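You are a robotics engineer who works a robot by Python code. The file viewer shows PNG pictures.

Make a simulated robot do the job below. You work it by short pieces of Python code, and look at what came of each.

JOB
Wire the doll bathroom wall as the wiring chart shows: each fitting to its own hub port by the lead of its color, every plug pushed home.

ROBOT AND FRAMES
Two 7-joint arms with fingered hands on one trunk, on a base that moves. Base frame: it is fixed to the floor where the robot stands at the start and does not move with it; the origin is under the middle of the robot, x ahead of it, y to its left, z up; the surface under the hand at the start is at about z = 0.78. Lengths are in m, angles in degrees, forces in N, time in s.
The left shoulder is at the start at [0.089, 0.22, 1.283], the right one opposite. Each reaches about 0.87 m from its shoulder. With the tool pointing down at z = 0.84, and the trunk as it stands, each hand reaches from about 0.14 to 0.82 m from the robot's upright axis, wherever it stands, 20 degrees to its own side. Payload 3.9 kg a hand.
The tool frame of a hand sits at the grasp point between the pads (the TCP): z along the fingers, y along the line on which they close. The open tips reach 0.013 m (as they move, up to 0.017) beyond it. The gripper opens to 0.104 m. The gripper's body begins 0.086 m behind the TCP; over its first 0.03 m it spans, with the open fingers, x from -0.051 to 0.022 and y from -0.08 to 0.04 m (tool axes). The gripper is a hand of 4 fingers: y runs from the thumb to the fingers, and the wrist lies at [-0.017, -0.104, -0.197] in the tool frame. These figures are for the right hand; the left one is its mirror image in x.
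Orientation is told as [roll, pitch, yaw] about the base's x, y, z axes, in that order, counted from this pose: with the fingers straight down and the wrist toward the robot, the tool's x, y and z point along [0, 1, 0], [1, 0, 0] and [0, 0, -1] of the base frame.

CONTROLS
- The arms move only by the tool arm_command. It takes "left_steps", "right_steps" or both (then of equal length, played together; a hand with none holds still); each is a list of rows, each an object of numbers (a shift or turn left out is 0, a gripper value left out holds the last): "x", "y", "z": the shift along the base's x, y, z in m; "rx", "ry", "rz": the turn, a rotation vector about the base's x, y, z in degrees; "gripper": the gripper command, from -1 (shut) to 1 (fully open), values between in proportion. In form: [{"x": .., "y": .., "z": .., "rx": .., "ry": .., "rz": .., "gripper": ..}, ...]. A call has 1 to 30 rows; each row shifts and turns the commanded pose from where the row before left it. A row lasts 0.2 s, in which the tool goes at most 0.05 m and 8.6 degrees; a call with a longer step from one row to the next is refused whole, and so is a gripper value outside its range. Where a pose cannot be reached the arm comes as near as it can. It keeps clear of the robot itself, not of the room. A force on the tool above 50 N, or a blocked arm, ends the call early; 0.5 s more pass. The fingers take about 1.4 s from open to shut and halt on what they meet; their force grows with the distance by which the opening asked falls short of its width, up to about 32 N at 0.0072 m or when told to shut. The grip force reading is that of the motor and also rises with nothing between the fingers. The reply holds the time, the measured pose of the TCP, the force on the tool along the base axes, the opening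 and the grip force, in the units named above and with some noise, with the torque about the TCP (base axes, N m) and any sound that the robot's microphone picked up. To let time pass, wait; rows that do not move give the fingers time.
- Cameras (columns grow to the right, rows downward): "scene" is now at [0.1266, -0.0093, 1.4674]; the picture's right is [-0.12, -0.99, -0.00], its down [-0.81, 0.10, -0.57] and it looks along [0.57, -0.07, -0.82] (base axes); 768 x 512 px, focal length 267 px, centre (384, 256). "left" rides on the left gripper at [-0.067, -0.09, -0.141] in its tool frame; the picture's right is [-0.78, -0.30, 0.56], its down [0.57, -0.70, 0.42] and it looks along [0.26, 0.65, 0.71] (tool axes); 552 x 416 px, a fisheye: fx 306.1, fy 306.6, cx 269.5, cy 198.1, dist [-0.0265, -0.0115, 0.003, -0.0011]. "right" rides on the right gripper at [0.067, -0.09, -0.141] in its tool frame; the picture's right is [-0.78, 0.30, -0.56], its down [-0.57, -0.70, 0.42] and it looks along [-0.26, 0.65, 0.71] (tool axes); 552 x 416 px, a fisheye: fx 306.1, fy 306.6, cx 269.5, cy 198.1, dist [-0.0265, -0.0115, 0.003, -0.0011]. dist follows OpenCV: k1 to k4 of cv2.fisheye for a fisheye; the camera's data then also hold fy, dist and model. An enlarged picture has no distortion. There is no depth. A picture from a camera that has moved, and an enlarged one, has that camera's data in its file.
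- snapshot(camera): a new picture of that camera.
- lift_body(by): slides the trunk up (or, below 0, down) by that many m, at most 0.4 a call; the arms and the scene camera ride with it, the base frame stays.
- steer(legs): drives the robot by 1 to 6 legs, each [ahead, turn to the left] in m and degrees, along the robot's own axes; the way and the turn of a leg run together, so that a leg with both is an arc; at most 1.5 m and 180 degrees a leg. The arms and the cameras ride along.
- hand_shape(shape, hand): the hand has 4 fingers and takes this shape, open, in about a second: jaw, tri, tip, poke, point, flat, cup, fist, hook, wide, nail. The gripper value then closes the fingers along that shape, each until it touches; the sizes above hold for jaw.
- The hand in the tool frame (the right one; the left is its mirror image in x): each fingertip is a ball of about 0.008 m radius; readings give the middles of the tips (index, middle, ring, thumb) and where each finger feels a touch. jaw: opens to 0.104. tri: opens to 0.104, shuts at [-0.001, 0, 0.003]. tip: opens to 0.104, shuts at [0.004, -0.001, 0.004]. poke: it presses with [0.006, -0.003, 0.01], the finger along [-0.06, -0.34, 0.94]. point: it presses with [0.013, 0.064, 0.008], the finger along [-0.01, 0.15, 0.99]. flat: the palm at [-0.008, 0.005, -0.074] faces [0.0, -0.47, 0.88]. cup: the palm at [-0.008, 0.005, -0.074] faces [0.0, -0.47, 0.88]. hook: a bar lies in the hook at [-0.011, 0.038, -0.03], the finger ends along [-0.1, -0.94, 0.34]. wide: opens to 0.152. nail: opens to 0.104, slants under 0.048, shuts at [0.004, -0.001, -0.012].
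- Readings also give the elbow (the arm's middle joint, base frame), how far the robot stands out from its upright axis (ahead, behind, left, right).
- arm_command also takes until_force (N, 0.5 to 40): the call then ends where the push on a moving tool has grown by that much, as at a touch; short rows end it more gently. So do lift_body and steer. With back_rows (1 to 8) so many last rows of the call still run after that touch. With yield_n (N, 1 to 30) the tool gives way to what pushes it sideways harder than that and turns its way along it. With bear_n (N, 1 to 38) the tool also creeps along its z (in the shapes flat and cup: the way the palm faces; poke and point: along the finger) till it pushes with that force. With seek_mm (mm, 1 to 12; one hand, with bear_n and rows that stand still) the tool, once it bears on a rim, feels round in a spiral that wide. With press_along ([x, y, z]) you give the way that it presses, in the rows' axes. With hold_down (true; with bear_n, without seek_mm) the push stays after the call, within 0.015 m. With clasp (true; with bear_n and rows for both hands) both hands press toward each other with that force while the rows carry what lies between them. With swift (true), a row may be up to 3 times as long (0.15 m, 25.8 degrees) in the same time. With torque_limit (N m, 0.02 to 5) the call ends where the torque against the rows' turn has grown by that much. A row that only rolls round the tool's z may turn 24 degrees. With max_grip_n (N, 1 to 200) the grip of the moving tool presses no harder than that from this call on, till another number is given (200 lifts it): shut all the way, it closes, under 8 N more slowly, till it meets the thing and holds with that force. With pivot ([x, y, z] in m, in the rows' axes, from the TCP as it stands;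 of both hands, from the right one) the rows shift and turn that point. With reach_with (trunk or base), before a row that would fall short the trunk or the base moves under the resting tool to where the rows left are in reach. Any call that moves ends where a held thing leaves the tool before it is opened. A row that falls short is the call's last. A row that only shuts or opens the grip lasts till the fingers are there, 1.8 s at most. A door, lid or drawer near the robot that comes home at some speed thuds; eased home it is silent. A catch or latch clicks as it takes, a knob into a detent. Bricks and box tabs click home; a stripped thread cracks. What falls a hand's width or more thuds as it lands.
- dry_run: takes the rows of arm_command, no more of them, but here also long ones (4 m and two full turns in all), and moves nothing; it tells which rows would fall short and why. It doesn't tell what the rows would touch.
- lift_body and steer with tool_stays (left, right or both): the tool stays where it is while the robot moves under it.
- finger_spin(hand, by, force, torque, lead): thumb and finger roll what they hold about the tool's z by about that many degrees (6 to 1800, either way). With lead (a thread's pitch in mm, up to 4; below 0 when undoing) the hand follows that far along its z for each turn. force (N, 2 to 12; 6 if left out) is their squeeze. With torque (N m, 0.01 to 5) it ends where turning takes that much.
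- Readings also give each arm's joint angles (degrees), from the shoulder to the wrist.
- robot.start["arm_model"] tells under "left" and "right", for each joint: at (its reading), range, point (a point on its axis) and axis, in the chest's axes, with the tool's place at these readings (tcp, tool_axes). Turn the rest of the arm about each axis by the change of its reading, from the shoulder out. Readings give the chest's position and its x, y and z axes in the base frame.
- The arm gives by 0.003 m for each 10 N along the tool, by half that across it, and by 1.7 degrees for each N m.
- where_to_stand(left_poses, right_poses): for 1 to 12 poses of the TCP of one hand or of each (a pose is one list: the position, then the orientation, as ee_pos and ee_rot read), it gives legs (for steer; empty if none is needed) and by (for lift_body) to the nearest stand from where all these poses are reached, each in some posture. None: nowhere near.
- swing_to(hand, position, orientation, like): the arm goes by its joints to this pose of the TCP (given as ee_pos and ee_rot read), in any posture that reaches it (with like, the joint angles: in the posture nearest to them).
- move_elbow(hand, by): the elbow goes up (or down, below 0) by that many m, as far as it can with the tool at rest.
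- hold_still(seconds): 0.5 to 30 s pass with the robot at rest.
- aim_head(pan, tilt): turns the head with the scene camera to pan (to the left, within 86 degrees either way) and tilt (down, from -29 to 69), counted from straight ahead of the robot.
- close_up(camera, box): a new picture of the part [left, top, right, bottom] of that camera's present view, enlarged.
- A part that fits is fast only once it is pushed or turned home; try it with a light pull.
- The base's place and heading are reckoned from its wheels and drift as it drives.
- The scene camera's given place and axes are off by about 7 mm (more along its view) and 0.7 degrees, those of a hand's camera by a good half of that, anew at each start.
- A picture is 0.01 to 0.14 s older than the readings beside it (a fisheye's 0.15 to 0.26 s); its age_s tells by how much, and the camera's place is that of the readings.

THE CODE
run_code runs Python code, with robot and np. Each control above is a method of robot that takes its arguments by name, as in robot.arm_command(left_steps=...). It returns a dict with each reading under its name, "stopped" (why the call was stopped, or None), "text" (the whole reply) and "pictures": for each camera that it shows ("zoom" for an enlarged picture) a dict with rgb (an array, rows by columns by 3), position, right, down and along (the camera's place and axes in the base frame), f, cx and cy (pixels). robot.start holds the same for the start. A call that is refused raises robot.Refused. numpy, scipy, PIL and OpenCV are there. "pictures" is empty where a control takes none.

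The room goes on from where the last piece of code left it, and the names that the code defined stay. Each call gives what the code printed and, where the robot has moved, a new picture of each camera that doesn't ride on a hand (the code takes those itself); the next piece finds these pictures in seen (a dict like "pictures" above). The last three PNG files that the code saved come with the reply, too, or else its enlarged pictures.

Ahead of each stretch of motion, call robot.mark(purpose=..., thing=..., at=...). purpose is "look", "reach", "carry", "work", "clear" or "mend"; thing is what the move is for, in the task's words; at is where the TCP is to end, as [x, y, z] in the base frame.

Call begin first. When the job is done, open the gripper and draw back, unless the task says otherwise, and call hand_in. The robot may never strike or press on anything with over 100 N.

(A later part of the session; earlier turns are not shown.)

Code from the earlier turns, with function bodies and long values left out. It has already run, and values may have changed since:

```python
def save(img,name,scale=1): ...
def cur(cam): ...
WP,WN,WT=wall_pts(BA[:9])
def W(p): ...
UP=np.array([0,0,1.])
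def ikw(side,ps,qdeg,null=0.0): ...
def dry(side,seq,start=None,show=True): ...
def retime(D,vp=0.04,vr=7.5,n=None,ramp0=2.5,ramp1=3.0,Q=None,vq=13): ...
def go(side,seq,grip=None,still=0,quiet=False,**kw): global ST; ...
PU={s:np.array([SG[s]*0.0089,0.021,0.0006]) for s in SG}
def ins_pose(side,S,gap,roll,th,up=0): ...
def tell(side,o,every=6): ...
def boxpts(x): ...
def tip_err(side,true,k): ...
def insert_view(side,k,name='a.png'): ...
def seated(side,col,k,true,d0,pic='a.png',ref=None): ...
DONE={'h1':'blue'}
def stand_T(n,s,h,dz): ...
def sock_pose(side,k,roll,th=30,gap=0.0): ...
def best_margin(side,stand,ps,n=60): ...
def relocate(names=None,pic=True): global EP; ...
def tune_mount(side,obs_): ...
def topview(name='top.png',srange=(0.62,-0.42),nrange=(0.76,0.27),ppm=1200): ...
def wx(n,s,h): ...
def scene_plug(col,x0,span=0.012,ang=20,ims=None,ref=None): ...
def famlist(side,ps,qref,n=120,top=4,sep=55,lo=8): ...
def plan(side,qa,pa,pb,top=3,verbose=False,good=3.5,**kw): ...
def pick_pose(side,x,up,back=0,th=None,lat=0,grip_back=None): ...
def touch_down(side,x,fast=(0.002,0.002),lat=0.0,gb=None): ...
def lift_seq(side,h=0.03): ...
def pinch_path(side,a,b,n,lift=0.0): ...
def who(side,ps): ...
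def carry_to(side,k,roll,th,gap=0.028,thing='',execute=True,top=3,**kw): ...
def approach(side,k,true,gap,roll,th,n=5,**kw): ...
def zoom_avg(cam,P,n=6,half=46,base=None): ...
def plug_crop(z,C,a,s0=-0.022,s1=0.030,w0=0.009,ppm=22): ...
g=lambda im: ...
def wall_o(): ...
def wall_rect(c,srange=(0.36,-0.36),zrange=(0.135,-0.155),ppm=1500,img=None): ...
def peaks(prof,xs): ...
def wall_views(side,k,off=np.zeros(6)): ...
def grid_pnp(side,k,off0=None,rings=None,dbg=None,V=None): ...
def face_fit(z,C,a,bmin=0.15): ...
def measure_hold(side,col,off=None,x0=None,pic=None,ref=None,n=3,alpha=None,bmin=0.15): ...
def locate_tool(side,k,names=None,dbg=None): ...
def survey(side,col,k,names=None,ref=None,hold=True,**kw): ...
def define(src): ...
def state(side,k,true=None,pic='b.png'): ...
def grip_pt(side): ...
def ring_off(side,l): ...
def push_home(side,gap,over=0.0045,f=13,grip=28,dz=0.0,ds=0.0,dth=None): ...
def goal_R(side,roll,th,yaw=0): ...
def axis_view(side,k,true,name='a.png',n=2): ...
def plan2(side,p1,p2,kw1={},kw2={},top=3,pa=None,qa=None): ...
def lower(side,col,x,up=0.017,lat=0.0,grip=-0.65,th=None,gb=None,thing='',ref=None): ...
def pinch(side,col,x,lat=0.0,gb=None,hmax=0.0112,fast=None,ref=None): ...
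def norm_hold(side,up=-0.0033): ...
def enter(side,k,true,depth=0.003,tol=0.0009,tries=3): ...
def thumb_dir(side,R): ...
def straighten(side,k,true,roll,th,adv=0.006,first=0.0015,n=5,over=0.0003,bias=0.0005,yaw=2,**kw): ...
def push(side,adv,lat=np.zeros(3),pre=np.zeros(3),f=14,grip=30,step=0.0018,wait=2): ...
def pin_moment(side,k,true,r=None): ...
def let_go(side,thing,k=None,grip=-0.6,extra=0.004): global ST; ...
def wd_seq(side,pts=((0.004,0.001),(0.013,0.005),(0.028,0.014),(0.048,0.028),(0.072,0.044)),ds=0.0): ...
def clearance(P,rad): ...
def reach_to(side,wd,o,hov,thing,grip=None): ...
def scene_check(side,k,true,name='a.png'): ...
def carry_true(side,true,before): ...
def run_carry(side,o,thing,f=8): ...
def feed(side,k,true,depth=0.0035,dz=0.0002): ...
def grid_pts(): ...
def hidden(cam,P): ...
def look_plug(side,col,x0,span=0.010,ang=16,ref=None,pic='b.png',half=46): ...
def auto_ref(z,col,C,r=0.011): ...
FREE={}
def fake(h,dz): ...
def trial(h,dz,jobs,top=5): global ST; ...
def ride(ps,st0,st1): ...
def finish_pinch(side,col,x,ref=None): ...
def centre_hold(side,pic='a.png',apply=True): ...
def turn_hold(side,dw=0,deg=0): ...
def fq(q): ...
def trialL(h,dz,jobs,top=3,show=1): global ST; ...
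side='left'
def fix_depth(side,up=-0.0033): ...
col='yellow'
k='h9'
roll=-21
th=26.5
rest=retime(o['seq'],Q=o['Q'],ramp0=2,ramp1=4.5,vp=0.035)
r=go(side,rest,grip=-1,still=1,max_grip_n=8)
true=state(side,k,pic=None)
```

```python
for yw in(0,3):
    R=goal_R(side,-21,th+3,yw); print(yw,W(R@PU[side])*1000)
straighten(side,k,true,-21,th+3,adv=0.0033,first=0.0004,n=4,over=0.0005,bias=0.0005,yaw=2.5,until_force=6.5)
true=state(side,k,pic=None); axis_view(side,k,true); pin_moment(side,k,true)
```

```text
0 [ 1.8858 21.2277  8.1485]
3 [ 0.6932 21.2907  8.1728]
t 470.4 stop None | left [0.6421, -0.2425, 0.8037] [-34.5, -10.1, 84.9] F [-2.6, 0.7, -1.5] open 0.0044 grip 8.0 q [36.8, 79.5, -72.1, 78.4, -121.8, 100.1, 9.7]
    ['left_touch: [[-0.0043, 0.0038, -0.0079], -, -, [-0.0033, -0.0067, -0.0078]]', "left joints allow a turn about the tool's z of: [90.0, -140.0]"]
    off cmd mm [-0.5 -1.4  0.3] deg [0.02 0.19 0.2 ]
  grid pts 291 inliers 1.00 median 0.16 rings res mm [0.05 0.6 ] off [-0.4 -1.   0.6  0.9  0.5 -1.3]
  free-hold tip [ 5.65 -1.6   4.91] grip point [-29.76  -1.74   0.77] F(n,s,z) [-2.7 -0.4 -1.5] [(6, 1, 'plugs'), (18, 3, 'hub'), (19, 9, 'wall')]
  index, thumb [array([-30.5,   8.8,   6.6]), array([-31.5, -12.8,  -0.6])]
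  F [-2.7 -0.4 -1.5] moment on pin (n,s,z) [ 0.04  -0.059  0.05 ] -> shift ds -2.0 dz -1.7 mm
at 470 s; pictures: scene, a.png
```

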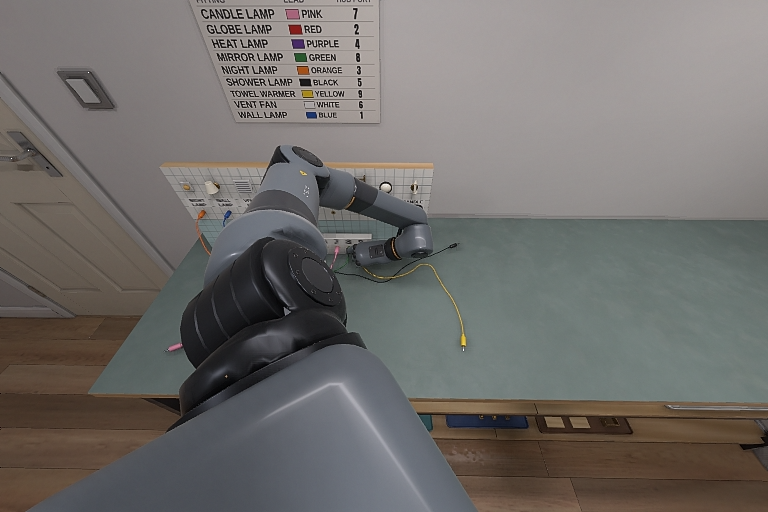

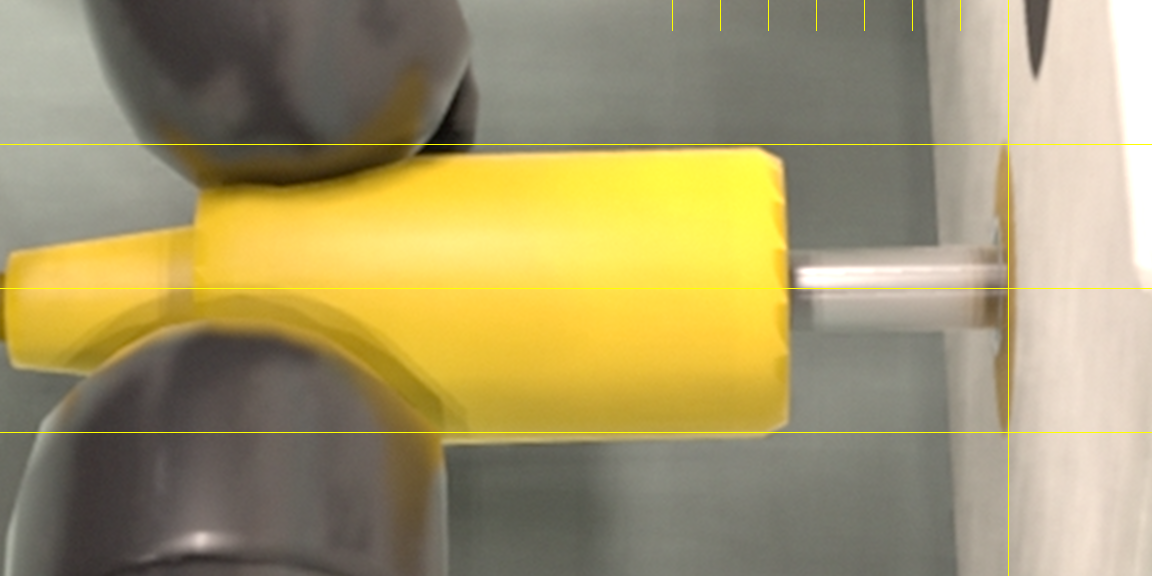

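```python
td=thumb_dir(side,true[1])
r=push(side,0.009,lat=td*0.0012,pre=-UP*0.0003+WT*0.0003,grip=21,f=11)
true=state(side,k,pic=None); axis_view(side,k,true); pin_moment(side,k,true)
```

```text
t 472.3 stop None | left [0.6464, -0.2441, 0.8042] [-34.5, -10.1, 85.0] F [-6.7, 4.2, 0.3] open 0.0027 grip 21.0 q [37.1, 79.1, -72.1, 76.9, -122.0, 99.8, 8.5]
    ['left_touch: [[-0.0062, 0.0043, -0.0065], -, -, [-0.0018, -0.0059, -0.0075]]', "left joints allow a turn about the tool's z of: [90.0, -140.0]"]
    off cmd mm [-4.1  1.4  1.5] deg [0.02 0.19 0.3 ]
  torque [-0.03, -0.04, 0.02]
  grid pts 252 inliers 0.98 median 0.16 rings res mm [0.04 0.58] off [-0.8 -0.9  0.4  0.1 -0.3 -0.1]
  free-hold tip [11.36 -0.32  5.07] grip point [-24.06  -0.47   1.03] F(n,s,z) [-7.8  1.1  0.3] [(4, 1, 'plugs'), (12, 3, 'hub'), (13, 9, 'wall')]
  index, thumb [array([-23.5,   9.3,   6.2]), array([-27.1, -11. ,  -0.4])]
  F [-7.8  1.1  0.3] moment on pin (n,s,z) [-0.001  0.024  0.02 ] -> shift ds -0.8 dz 0.7 mm
at 472 s; pictures: scene, a.png
```

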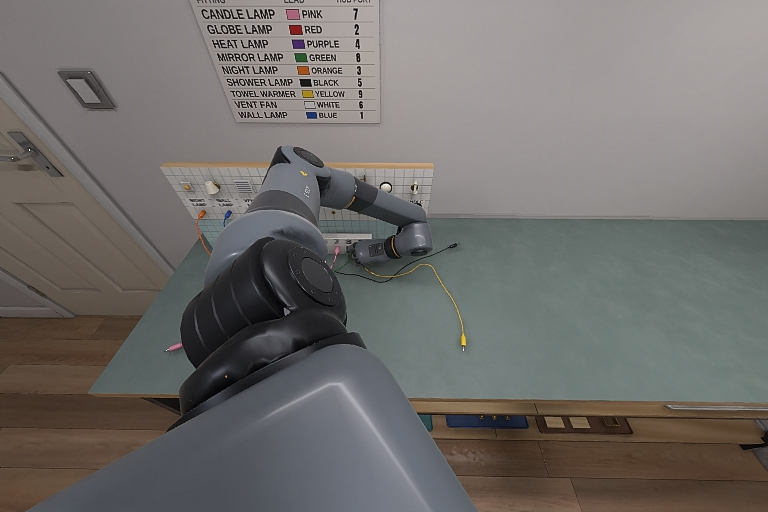

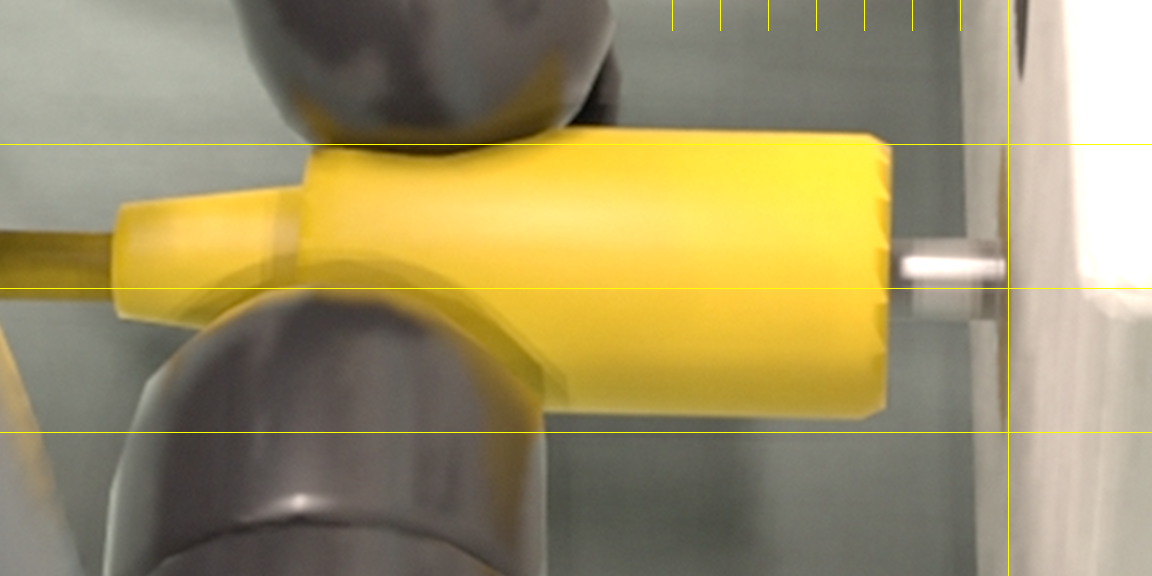

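```python
r=push(side,0.009,lat=td*0.0011,pre=td*0.0011,grip=21,f=10,wait=1)
insert_view(side,k,'b.png')
```

```text
t 473.8 stop None | left [0.6524, -0.2455, 0.8022] [-34.5, -10.2, 85.1] F [-12.3, 7.7, 0.5] open 0.0028 grip 20.9 q [37.4, 78.3, -72.2, 74.8, -122.3, 99.4, 7.3]
    ['left_touch: [[-0.0059, 0.0047, -0.0072], -, -, [-0.0019, -0.0047, -0.0078]]', "left joints allow a turn about the tool's z of: [90.0, -150.0]", 'heard: snap']
    off cmd mm [-5.5  5.5  0.3] deg [0.12 0.19 0.4 ]
  torque [-0.07, -0.1, -0.02]
at 474 s; pictures: scene, b.png
```

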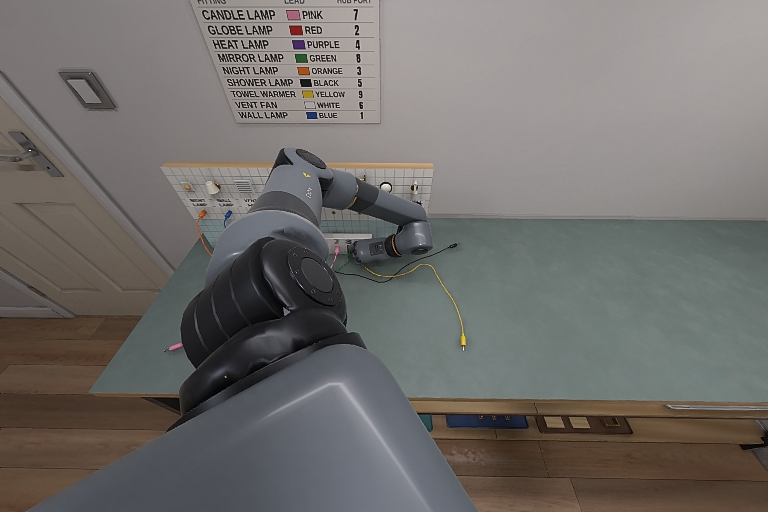

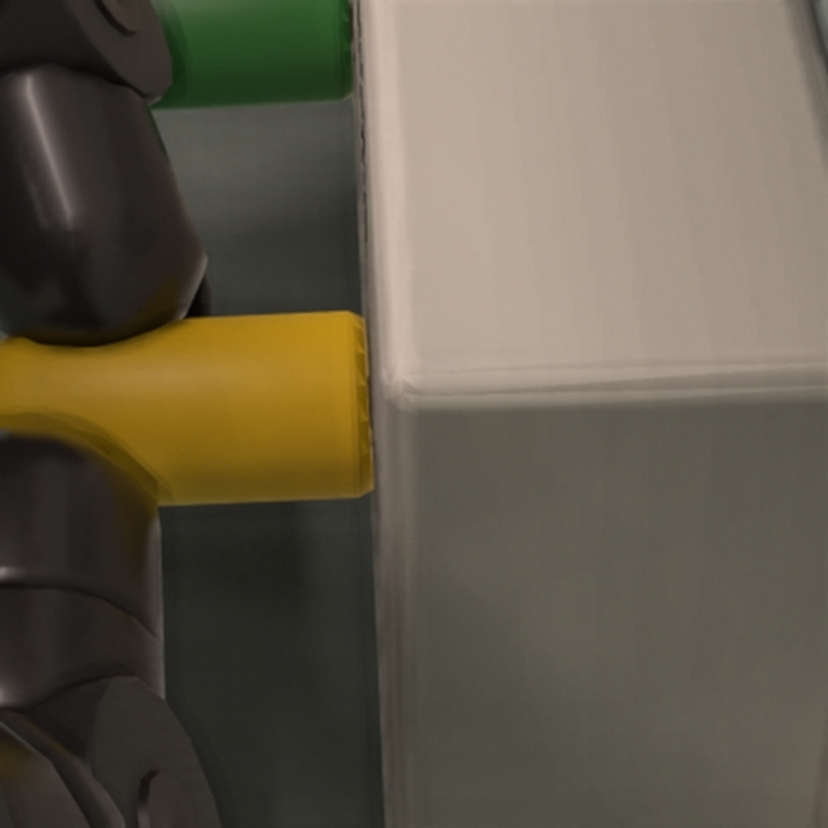

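```python
DONE['h9']='yellow'; let_go(side,'yellow plug in hub port 9')
col='yellow'; k='f7'; roll=0; th=28; BACK=0.0072
print([ (t_,who(side,sock_pose(side,k,0,t_))) for t_ in(26,30,34)])
wd=wd_seq(side); ims=[]
_,n,s,hh=FREE['y2']; x=scene_plug(col,wx(n,s,hh),ims=ims); hov=pick_pose(side,x,0.045,back=0.02); save(ims[0],'a.png')
o1,o2=plan2(side,hov,sock_pose(side,k,roll,th,0.045),kw1=dict(zmin=0.88,nmax=0.60),kw2=dict(zmin=0.89,nmax=0.58),pa=wd[-1],top=4); tell(side,o1,10); tell(side,o2,10)
```

```text
t 475.9 stop None | left [0.65, -0.2447, 0.8024] [-34.4, -10.0, 84.8] F [0.7, 0.4, 1.2] open 0.0218 grip 0.1 q [37.0, 79.0, -72.1, 76.7, -122.1, 99.6, 8.6]
    ["left joints allow a turn about the tool's z of: [90.0, -140.0]"]
[(26, [(3, 3, 'wall'), (7, 4, 'wall'), (7, 8, 'lamps')]), (30, [(3, 3, 'wall'), (9, 4, 'lamps'), (13, 8, 'lamps')]), (34, [(4, 3, 'wall'), (11, 4, 'lamps'), (15, 1, 'wall')])]
yellow n,s [ 0.4133 -0.2356] head 170.5 1.0 0.87
  reach ('cost 2.3 mg 8 rows 27 simerr 0.000', [34, 87, -75, 103, -57, 21, 159], [31, 87, -71, 103, -59, 22, 161], 0.034) 
     then ('cost 1.8 mg 11 rows 26 simerr 0.000', [36, 109, -65, 101, -101, 87, 8], [36, 109, -65, 101, -101, 87, 8], 0.034)
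cost 2.34 margin 8 {'wall': 0.083, 'lamps': 0.057, 'hub': 0.082, 'room': 0.268, 'table': 0.034, 'plugs': 0.064}
     [0.618 0.032 0.859] head -4 elev 3 [  36   87  -71   97 -118  107   19]
     [0.581 0.028 0.886] head 23 elev 5 [ 33  98 -65 103 -95  95  39]
     [ 0.539 -0.002  0.904] head 53 elev 1 [ 32 105 -64 106 -76  83  60]
     [ 0.5   -0.057  0.91 ] head 83 elev -6 [ 32 106 -64 107 -60  70  82]
     [ 0.472 -0.127  0.906] head 114 elev -9 [ 32 103 -64 108 -51  56 105]
     [ 0.454 -0.193  0.882] head 143 elev -6 [ 32  96 -67 107 -51  39 131]
     [ 0.44  -0.24   0.825] head 171 elev -0 [ 34  87 -75 103 -57  21 159]
cost 1.81 margin 11 {'wall': 0.034, 'lamps': 0.042, 'hub': 0.086, 'room': 0.206, 'table': 0.034, 'plugs': 0.102}
     [ 0.44  -0.24   0.825] head 171 elev 0 [ 31  87 -71 103 -59  22 161]
     [ 0.457 -0.207  0.892] head 142 elev -8 [ 35  95 -65 106 -58  42 138]
     [ 0.475 -0.155  0.915] head 113 elev -10 [ 37  99 -63 107 -60  58 114]
     [ 0.499 -0.098  0.916] head 84 elev -7 [ 37 101 -63 107 -65  70  90]
     [ 0.535 -0.046  0.911] head 55 elev -3 [ 36 104 -64 107 -74  79  64]
     [ 0.589 -0.003  0.914] head 27 elev 0 [ 36 106 -65 105 -86  85  37]
     [0.674 0.035 0.934] head 0 elev 3 [  36  109  -65  101 -101   87    8]
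at 476 s; pictures: scene, b.png, a.png
```

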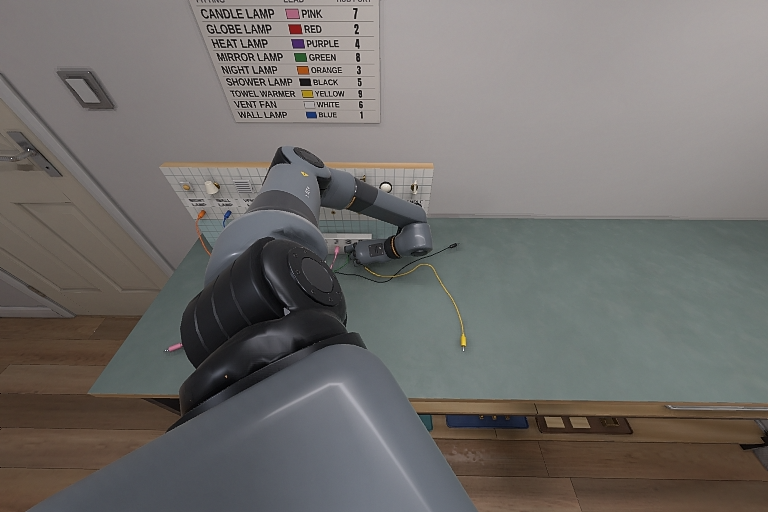

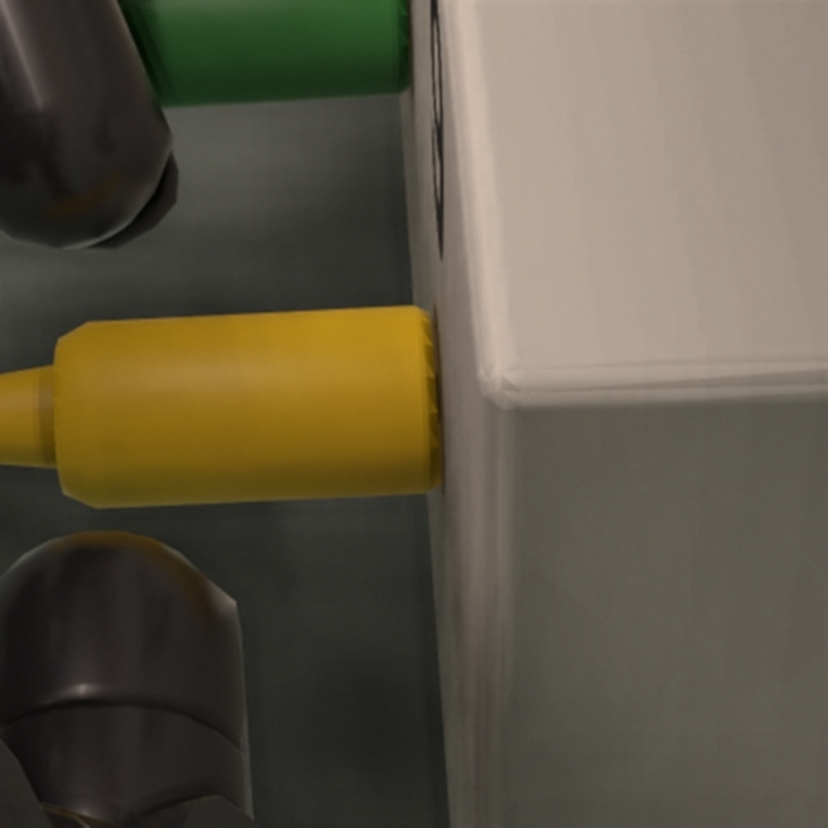

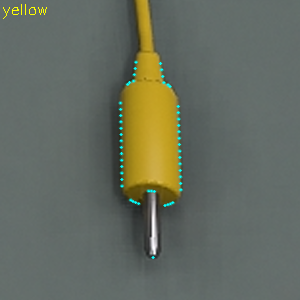

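```python
qk=ikw(side,pick_pose(side,x,0.009),o1['qend'])[0]; print(qk.round())
t=dry(side,wd+retime(o1['seq'],Q=o1['Q'])+[pick_pose(side,x,0.025),pick_pose(side,x,0.008)])
if t.startswith('every') and qk[6]<169:
    r=reach_to(side,wd,o1,hov,'second yellow plug')
    x,_,_=look_plug(side,col,x)
```

```text
[ 30.  82. -74. 101. -63.  18. 162.]
every row is in reach
every row is in reach
t 483.5 stop None | left [0.3045, -0.3963, 0.8113] [-23.6, 8.2, -101.7] F [-0.5, -0.7, 0.2] open 0.0218 grip 0.1 q [31.7, 86.8, -72.0, 103.0, -59.0, 21.8, 160.7]
    ["left joints allow a turn about the tool's z of: [340.0, 0.0]"]
    off cmd mm [-0.5  0.5 -0.4] deg [-0.05 -0.13 -0.04]
plug [ 0.282 -0.381] n,s [ 0.4117 -0.235 ] head 170.7 inl 1.0 sc 0.85 | pinch rel (fwd,left,up) mm [-27.4  -0.5  46. ]
at 483 s; pictures: scene, b.png
```

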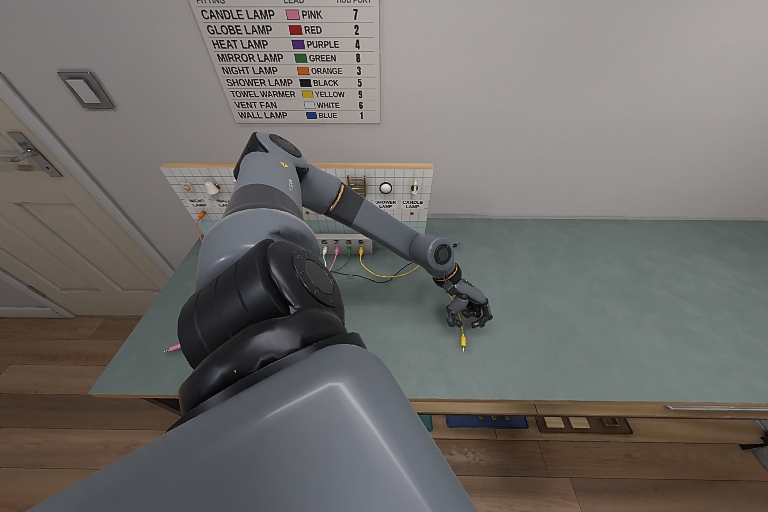

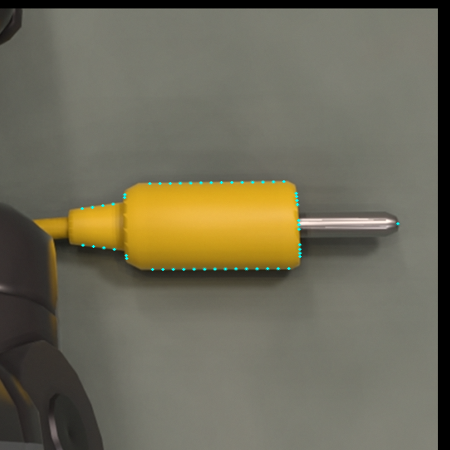

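```python
BACK=0.0074
x2,inl,sc=lower(side,col,x,up=0.016,lat=0,grip=-0.63,thing='second yellow plug')
if inl>0.6 and np.linalg.norm(x2[:2]-x[:2])<0.004:
    x=x2; ok=pinch(side,col,x,lat=0,hmax=0.0118); print(ok)
    if ok:
        norm_hold(side); o=carry_to(side,k,roll,th,thing='yellow plug to the TOWEL WARMER socket',execute=False,top=2,zmin=0.89,nmax=0.58); print(o['ok'],len(o['all']))
```

```text
t 484.8 stop None | left [0.289, -0.3858, 0.7814] [-23.6, 8.2, -101.7] F [0.1, -0.7, -0.5] open 0.0193 grip 0.0 q [30.9, 83.3, -74.7, 101.9, -62.2, 18.1, 161.8]
    ["left joints allow a turn about the tool's z of: [340.0, 0.0]"]
    off cmd mm [ 1.1  0.5 -0.2] deg [-0.14 -0.31 -0.14]
plug [ 0.2846 -0.3824] n,s [ 0.4146 -0.2352] head 170.6 inl 0.87 sc 0.75 | pinch rel (fwd,left,up) mm [-7.3  0.5 15.2]
t 486.4 stop stopped in row 6 (left hand): the force on the tool changed by as much as was asked; the commanded pose now lies on the row's line, as far along as the tool got | left [0.2898, -0.3857, 0.7756] [-23.6, 8.2, -101.7] F [-0.2, 1.1, 1.0] open 0.0199 grip 0.0 q [30.4, 82.6, -74.7, 101.3, -62.0, 17.8, 161.2]
    ['left_touch: [[-0.0043, 0.0207, -0.0048], -, -, -]', "left joints allow a turn about the tool's z of: [340.0, 0.0]", "stopped in row 6 (left hand): the force on the tool changed by as much as was asked; the commanded pose now lies on the row's line, as far along as the tool got"]
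    off cmd mm [0. 0. 0.] deg [0. 0. 0.]
   pinch height mm 10.1 torque [-0.02, 0.0, 0.0]
t 488.3 stop None | left [0.29, -0.3845, 0.7759] [-23.6, 8.2, -101.7] F [-0.5, 0.0, 3.2] open 0.0067 grip 4.7 q [30.3, 82.5, -74.6, 101.1, -61.9, 17.8, 161.0]
    ['left_mean force: [0.1, 0.37, 3.41]', 'left_touch: [[-0.0053, 0.0028, -0.0118], -, -, [-0.0005, -0.0074, -0.0098]]', 'right_mean force: [0.41, 0.38, -0.09]', "left joints allow a turn about the tool's z of: [340.0, 0.0]"]
[[-0.0085, 0.0081, -0.0121], [0.011, -0.0037, -0.0551], [0.0302, -0.0071, -0.0621], [0.0001, -0.0141, -0.0143]]
   pinch height mm 9.6
plug [ 0.283  -0.3803] n,s [ 0.4123 -0.2339] head 173.6 inl 0.79 sc 0.73 | pinch rel (fwd,left,up) mm [-7.4  0.3  9.6]
  plug centre from pinch (fwd,left,up) mm [ 7.4  0.1 -3.7] tilt 24.8 side 3.0
True
     ('cost 1.9 mg 7 rows 26 simerr 0.000', [38, 109, -67, 101, -102, 85, 6], [38, 109, -67, 101, -102, 85, 6], 0.032)
     ('cost 1.9 mg 7 rows 26 simerr 0.000', [38, 109, -67, 101, -102, 85, 6], [38, 109, -67, 101, -102, 85, 6], 0.032)
every row is in reach
cost 1.92 margin 7 {'wall': 0.035, 'lamps': 0.044, 'hub': 0.084, 'room': 0.209, 'table': 0.032, 'plugs': 0.101}
     [ 0.421 -0.235  0.824] head 170 elev -0 [ 33  87 -74 106 -62  20 165]
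     [ 0.434 -0.218  0.868] head 153 elev -6 [ 36  93 -70 108 -61  32 150]
     [ 0.446 -0.194  0.9  ] head 135 elev -10 [ 38  97 -67 109 -60  43 135]
     [ 0.459 -0.163  0.913] head 117 elev -11 [ 39  99 -66 110 -61  53 120]
     [ 0.474 -0.129  0.917] head 99 elev -10 [ 39 101 -66 110 -63  61 105]
     [ 0.492 -0.096  0.915] head 82 elev -8 [ 39 102 -66 109 -66  68  89]
     [ 0.514 -0.064  0.912] head 64 elev -5 [ 39 104 -66 109 -71  74  74]
     [ 0.541 -0.035  0.91 ] head 47 elev -2 [ 38 105 -67 108 -77  79  57]
     [ 0.574 -0.009  0.911] head 30 elev -0 [ 38 106 -67 107 -85  82  41]
     [0.618 0.014 0.918] head 13 elev 2 [ 38 108 -68 105 -93  85  24]
     [0.675 0.035 0.932] head -3 elev 3 [  38  109  -67  101 -102   85    6]
True 32
at 488 s; pictures: scene, b.png, a.png
```

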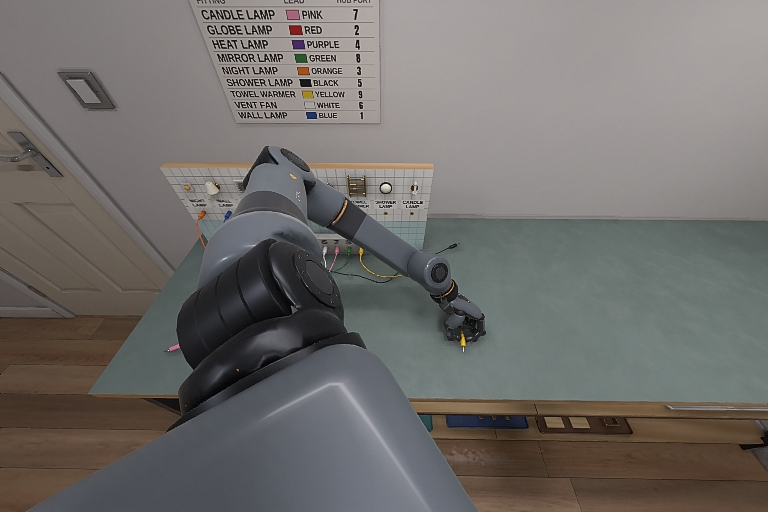

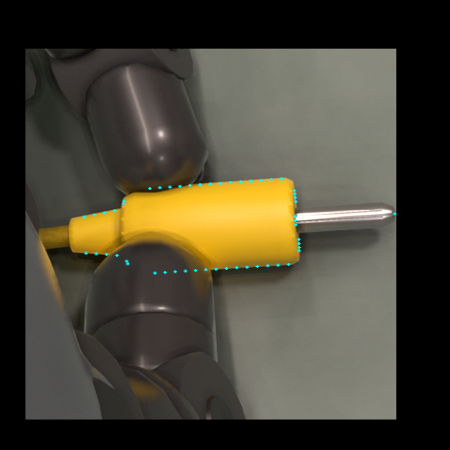

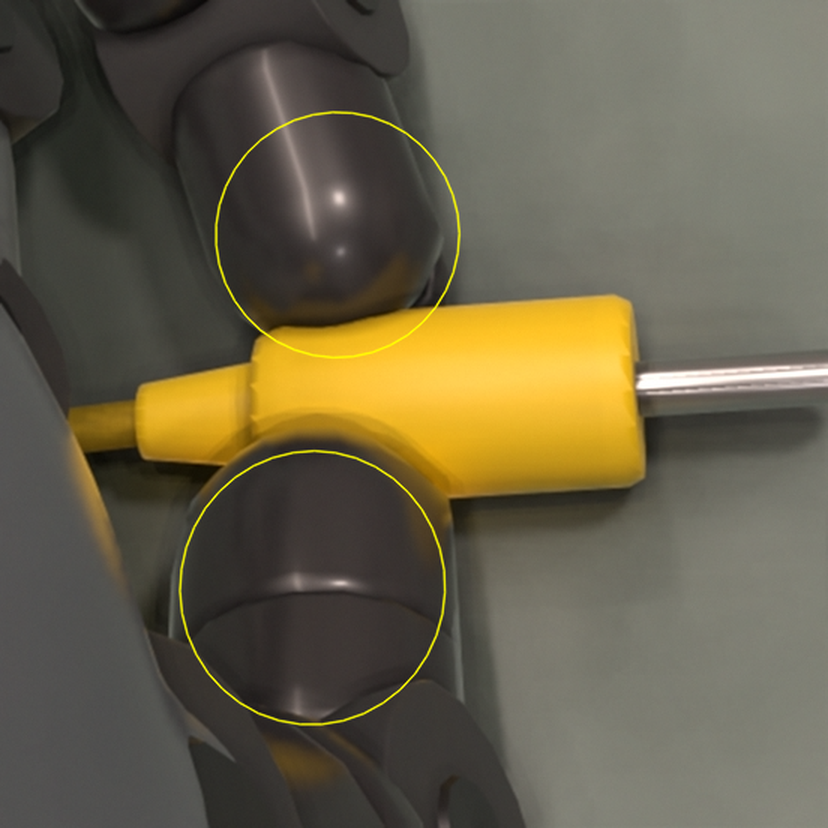

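```python
r=run_carry(side,o,'yellow plug to the TOWEL WARMER socket')
save(cur(side)['rgb'],'b.png',1.5)
if not r['stopped']: true=survey(side,col,k); fix_depth(side); print(tip_err(side,true,k)*1000)
```

```text
t 495.5 stop None | left [0.6335, -0.242, 0.9184] [-26.6, 9.5, 84.5] F [0.2, -0.3, -0.5] open 0.0044 grip 3.4 q [34.5, 109.1, -63.7, 101.5, -102.1, 85.2, 6.5]
    ['left_touch: [[-0.0047, 0.0025, -0.0099], -, -, [-0.0024, -0.0074, -0.0098]]', "left joints allow a turn about the tool's z of: [100.0, -170.0]"]
    off cmd mm [ 0.3 -1.7 -0.5] deg [-0.19 -0.02  0.16]
  grid pts 247 inliers 0.95 median 0.11 rings res mm [ 0.05 -0.16] off [-0.7 -0.5 -0.1 -0.   0.6  0.2]
  plug centre from pinch (fwd,left,up) mm [ 7.8 -0.6 -3.5] tilt 22.5 side 1.7
  fit [0.52] coarse 0.76 face alpha 5.2 (np.float64(0.9), np.float64(0.86)) res mm side 0.00 {4: [0.04, 0.07, -0.4, -0.1], 5: [-0.0]} prior [ 0.   0.4 -0.6]
  rings ['f8'] tip - socket (n,s,z) mm [-28.    -3.38   1.69] axis yaw -1.1 elev 5.6 camera [-43. -60. 157.]
  at pinch (fwd,left,up) [ 0.2  -0.91 -3.3 ] moved -0.16
[-27.987   -3.4365   1.8447]
at 496 s; pictures: scene, b.png, survey.png
```

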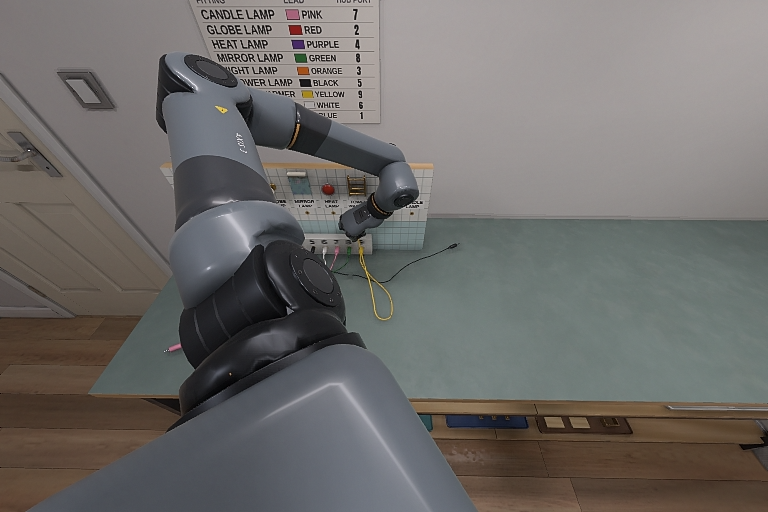

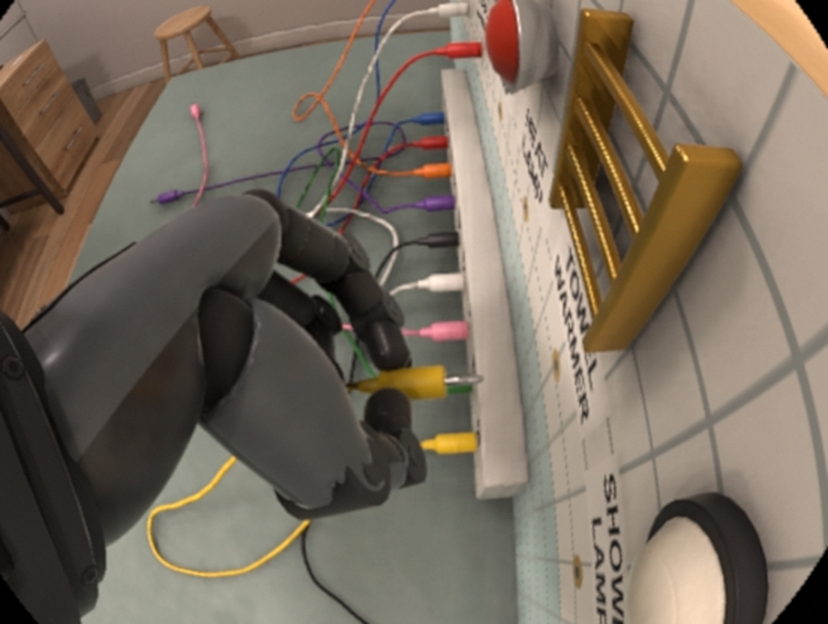

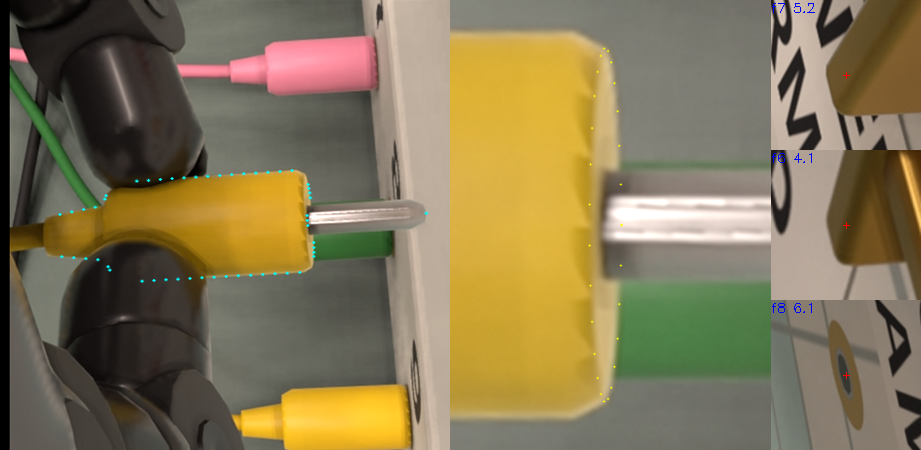

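```python
robot.mark(purpose='carry',thing='yellow plug to the TOWEL WARMER socket',at=[float(v) for v in ins_pose(side,WP[k],0.004,roll,th)[0]])
approach(side,k,true,0.004,roll,th,n=6,until_force=2.5)
true=survey(side,col,k,names=['f8','f9']); fix_depth(side); print(tip_err(side,true,k)*1000,who(side,true)); insert_view(side,k,'b.png')
```

```text
t 497.3 stop None | left [0.6553, -0.2485, 0.9164] [-26.8, 9.1, 85.4] F [0.7, 0.1, 0.0] open 0.0044 grip 3.2 q [34.7, 106.6, -63.5, 95.7, -102.6, 86.0, 3.7]
    ['left_touch: [[-0.0055, 0.0023, -0.0104], -, -, [-0.0019, -0.0069, -0.0099]]', "left joints allow a turn about the tool's z of: [100.0, -170.0]"]
    off cmd mm [-1.  -1.2 -0.7] deg [ 0.03 -0.2   0.01]
  grid pts 42 inliers 1.00 median 0.13 rings res mm [] off [-0.4  0.5 -0.3 -0.1 -0.9 -1.2]
  plug centre from pinch (fwd,left,up) mm [ 7.8 -0.6 -3.3] tilt 22.7 side 1.9
  fit [0.52] coarse 0.75 face alpha 5.0 (np.float64(0.89), np.float64(0.77)) res mm side -0.01 {4: [0.08, 0.1, 0.6, -0.14], 5: [-0.01]} prior [ 0.1  0.6 -0.3]
  rings [] tip - socket (n,s,z) mm [-5.11  1.07 -0.34] axis yaw 0.2 elev 5.4 camera [-19. -58. 154.]
  at pinch (fwd,left,up) [ 0.17 -0.9  -3.3 ] moved -0.02
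[-5.1091  1.0673 -0.3255] [(18, 9, 'wall'), (24, 4, 'lamps'), (26, 3, 'wall')]
at 497 s; pictures: scene, survey.png, b.png
```

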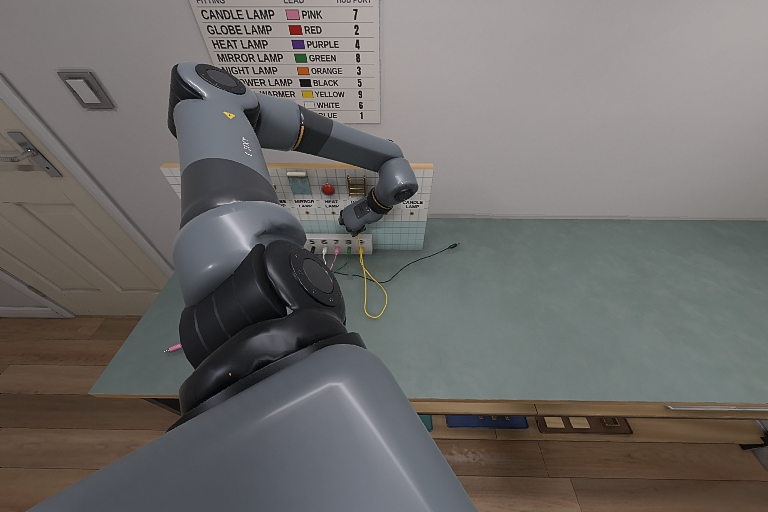

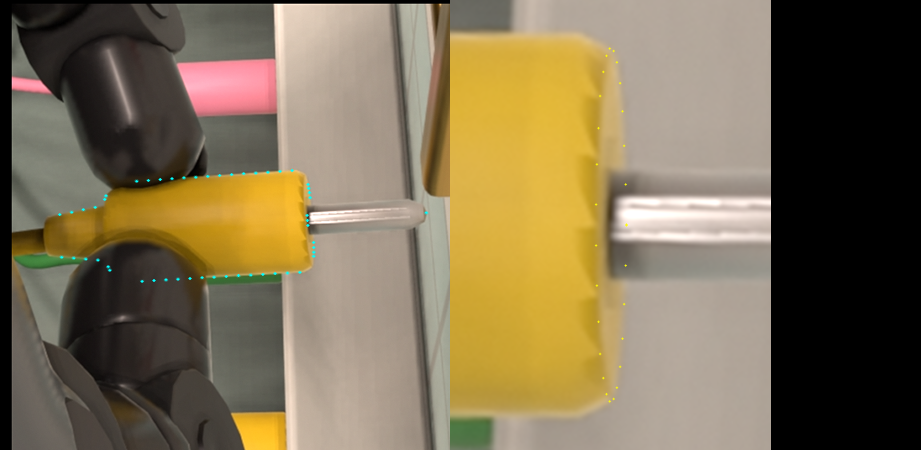

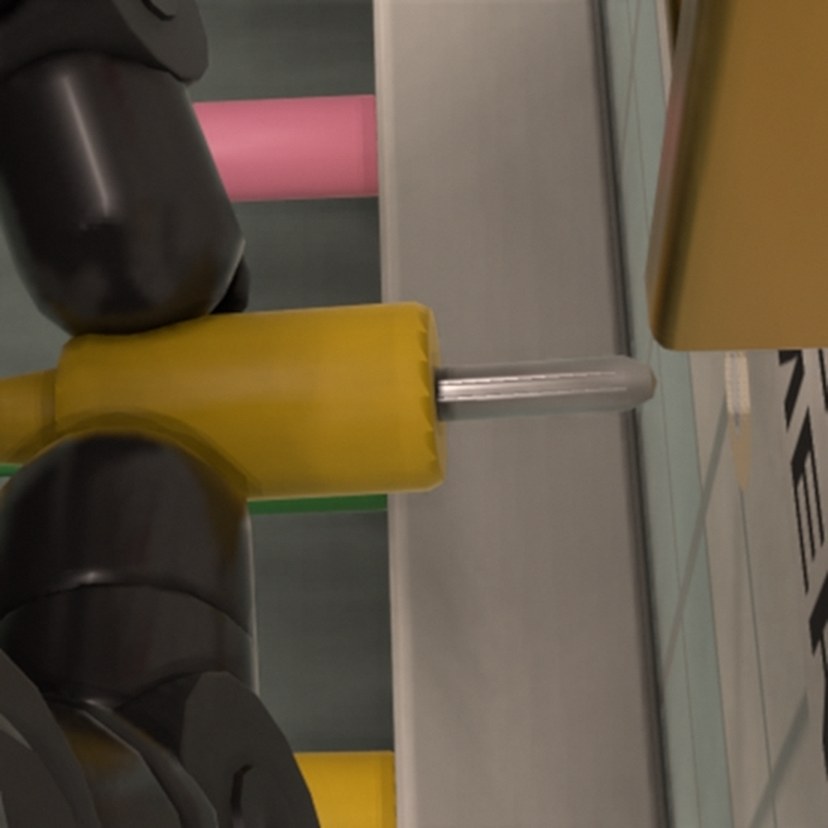

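```python
robot.mark(purpose='work',thing='yellow plug into the TOWEL WARMER socket',at=[float(v) for v in ins_pose(side,WP[k],-0.014,roll,th+4)[0]])
feed(side,k,true,depth=0.0033)
true=state(side,k,pic='b.png'); axis_view(side,k,true)
```

```text
t 499.3 stop stopped in row 7 (left hand): the force on the tool changed by as much as was asked; the commanded pose now lies on the row's line, as far along as the tool got | left [0.6618, -0.2523, 0.9153] [-26.8, 9.1, 85.4] F [0.0, 0.5, -0.2] open 0.0045 grip 5.2 q [34.8, 105.8, -63.3, 93.9, -102.9, 86.0, 2.7]
    ['left_touch: [[-0.0046, 0.0028, -0.0098], -, -, [-0.0018, -0.0075, -0.0092]]', "left joints allow a turn about the tool's z of: [100.0, -160.0]", "stopped in row 7 (left hand): the force on the tool changed by as much as was asked; the commanded pose now lies on the row's line, as far along as the tool got"]
    off cmd mm [0. 0. 0.] deg [0. 0. 0.]
  grid pts 30 inliers 0.93 median 0.28 rings res mm [] off [-0.1  0.4 -0.6 -1.  -0.4  1.6]
  free-hold tip [ 3.24  0.42 -1.52] grip point [-30.22   0.34  -4.66] F(n,s,z) [-0.2  0.5 -0.2] [(13, 9, 'wall'), (18, 3, 'wall'), (19, 4, 'lamps')]
  index, thumb [array([-29.7,  11.6,  -3.3]), array([-31.8, -11. ,  -2.1])]
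at 499 s; pictures: scene, b.png, a.png
```

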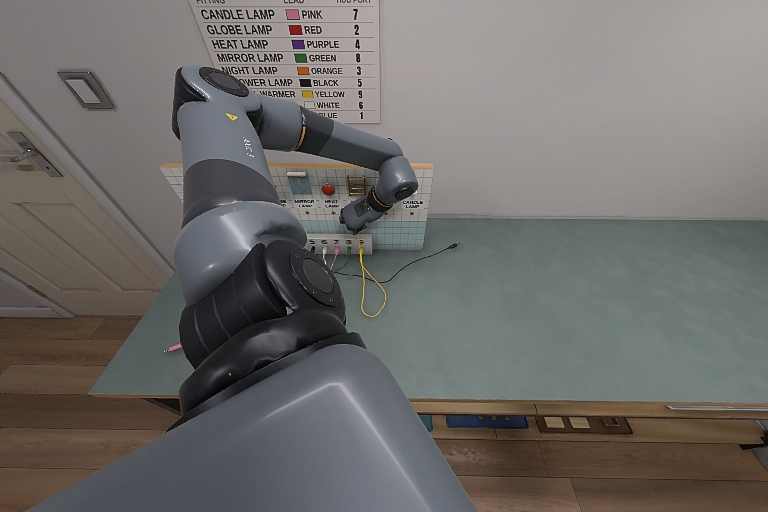

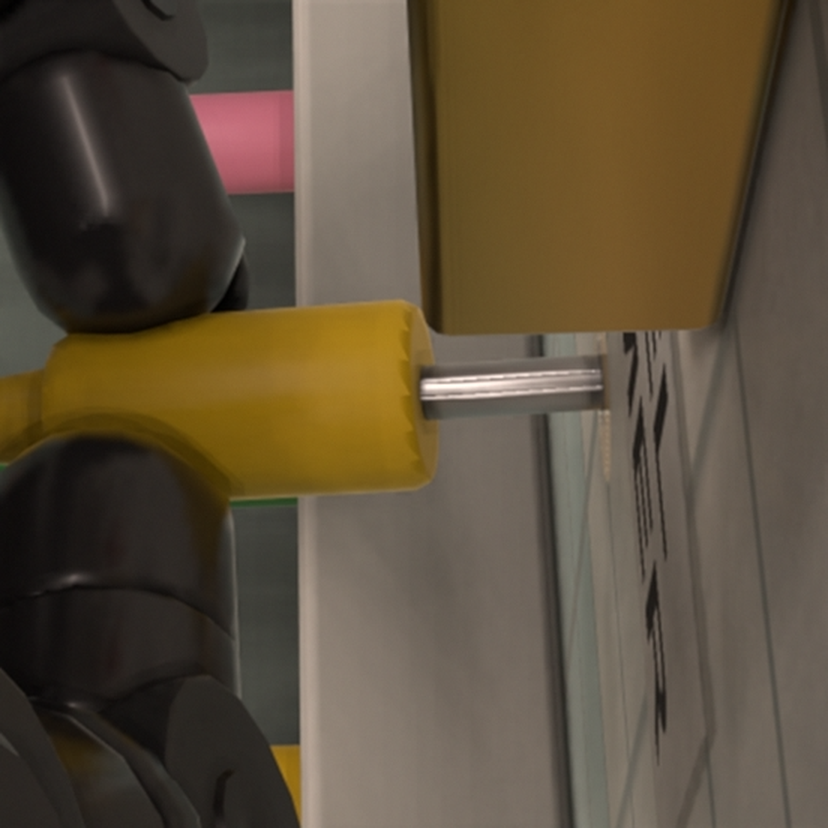

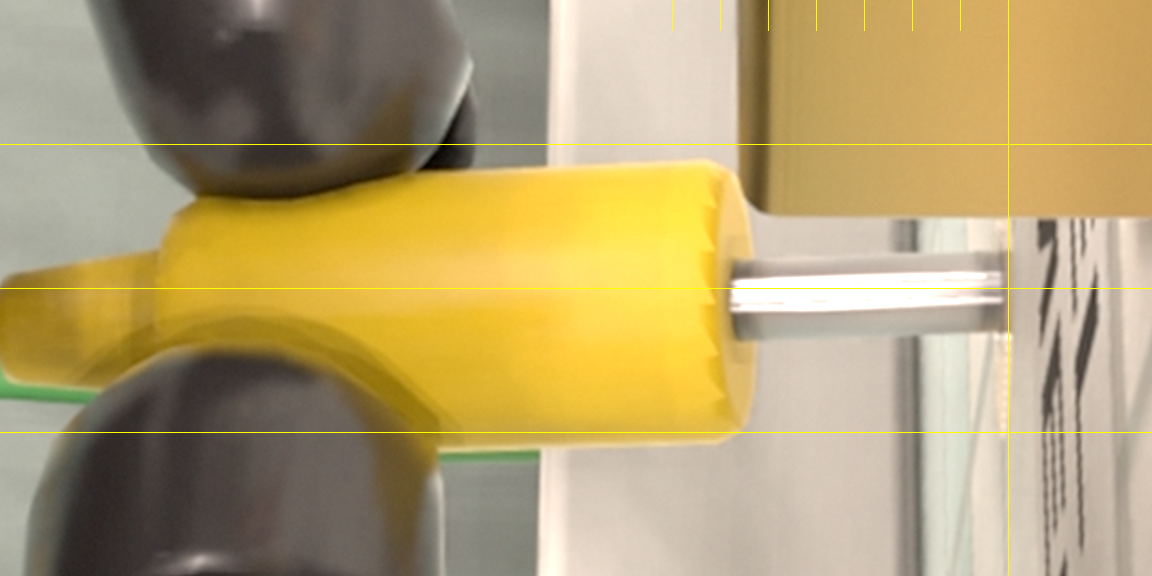

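```python
straighten(side,k,true,roll,th+4.5,adv=0.003,first=0.0003,n=5,over=0.0001,bias=0.0004,yaw=1.5,until_force=6.5)
true=state(side,k,pic=None); axis_view(side,k,true); pin_moment(side,k,true)
```

```text
t 501.0 stop None | left [0.6644, -0.2543, 0.9215] [-31.0, 10.7, 86.1] F [-2.1, 0.1, -1.2] open 0.0048 grip 8.5 q [34.8, 106.1, -63.0, 95.6, -105.5, 85.8, 7.8]
    ['left_touch: [[-0.0048, 0.0035, -0.0079], -, -, [-0.0026, -0.0078, -0.0071]]', "left joints allow a turn about the tool's z of: [90.0, -170.0]"]
    off cmd mm [-0.5  0.2  1.3] deg [ 0.26 -0.07  0.12]
  grid pts 46 inliers 0.98 median 0.13 rings res mm [] off [-0.1  0.7  0.7  0.3 -1.6 -1.1]
  free-hold tip [ 5.31 -0.33  6.29] grip point [-27.79  -1.25   0.54] F(n,s,z) [-2.  -0.8 -1.2] [(15, 3, 'wall'), (17, 4, 'lamps'), (23, 9, 'wall')]
  index, thumb [array([-27.6,  10. ,   1.9]), array([-29.2, -12.6,   3. ])]
  F [-2.  -0.8 -1.2] moment on pin (n,s,z) [-0.006  0.006  0.072] -> shift ds -2.9 dz 0.2 mm
at 501 s; pictures: scene, a.png
```

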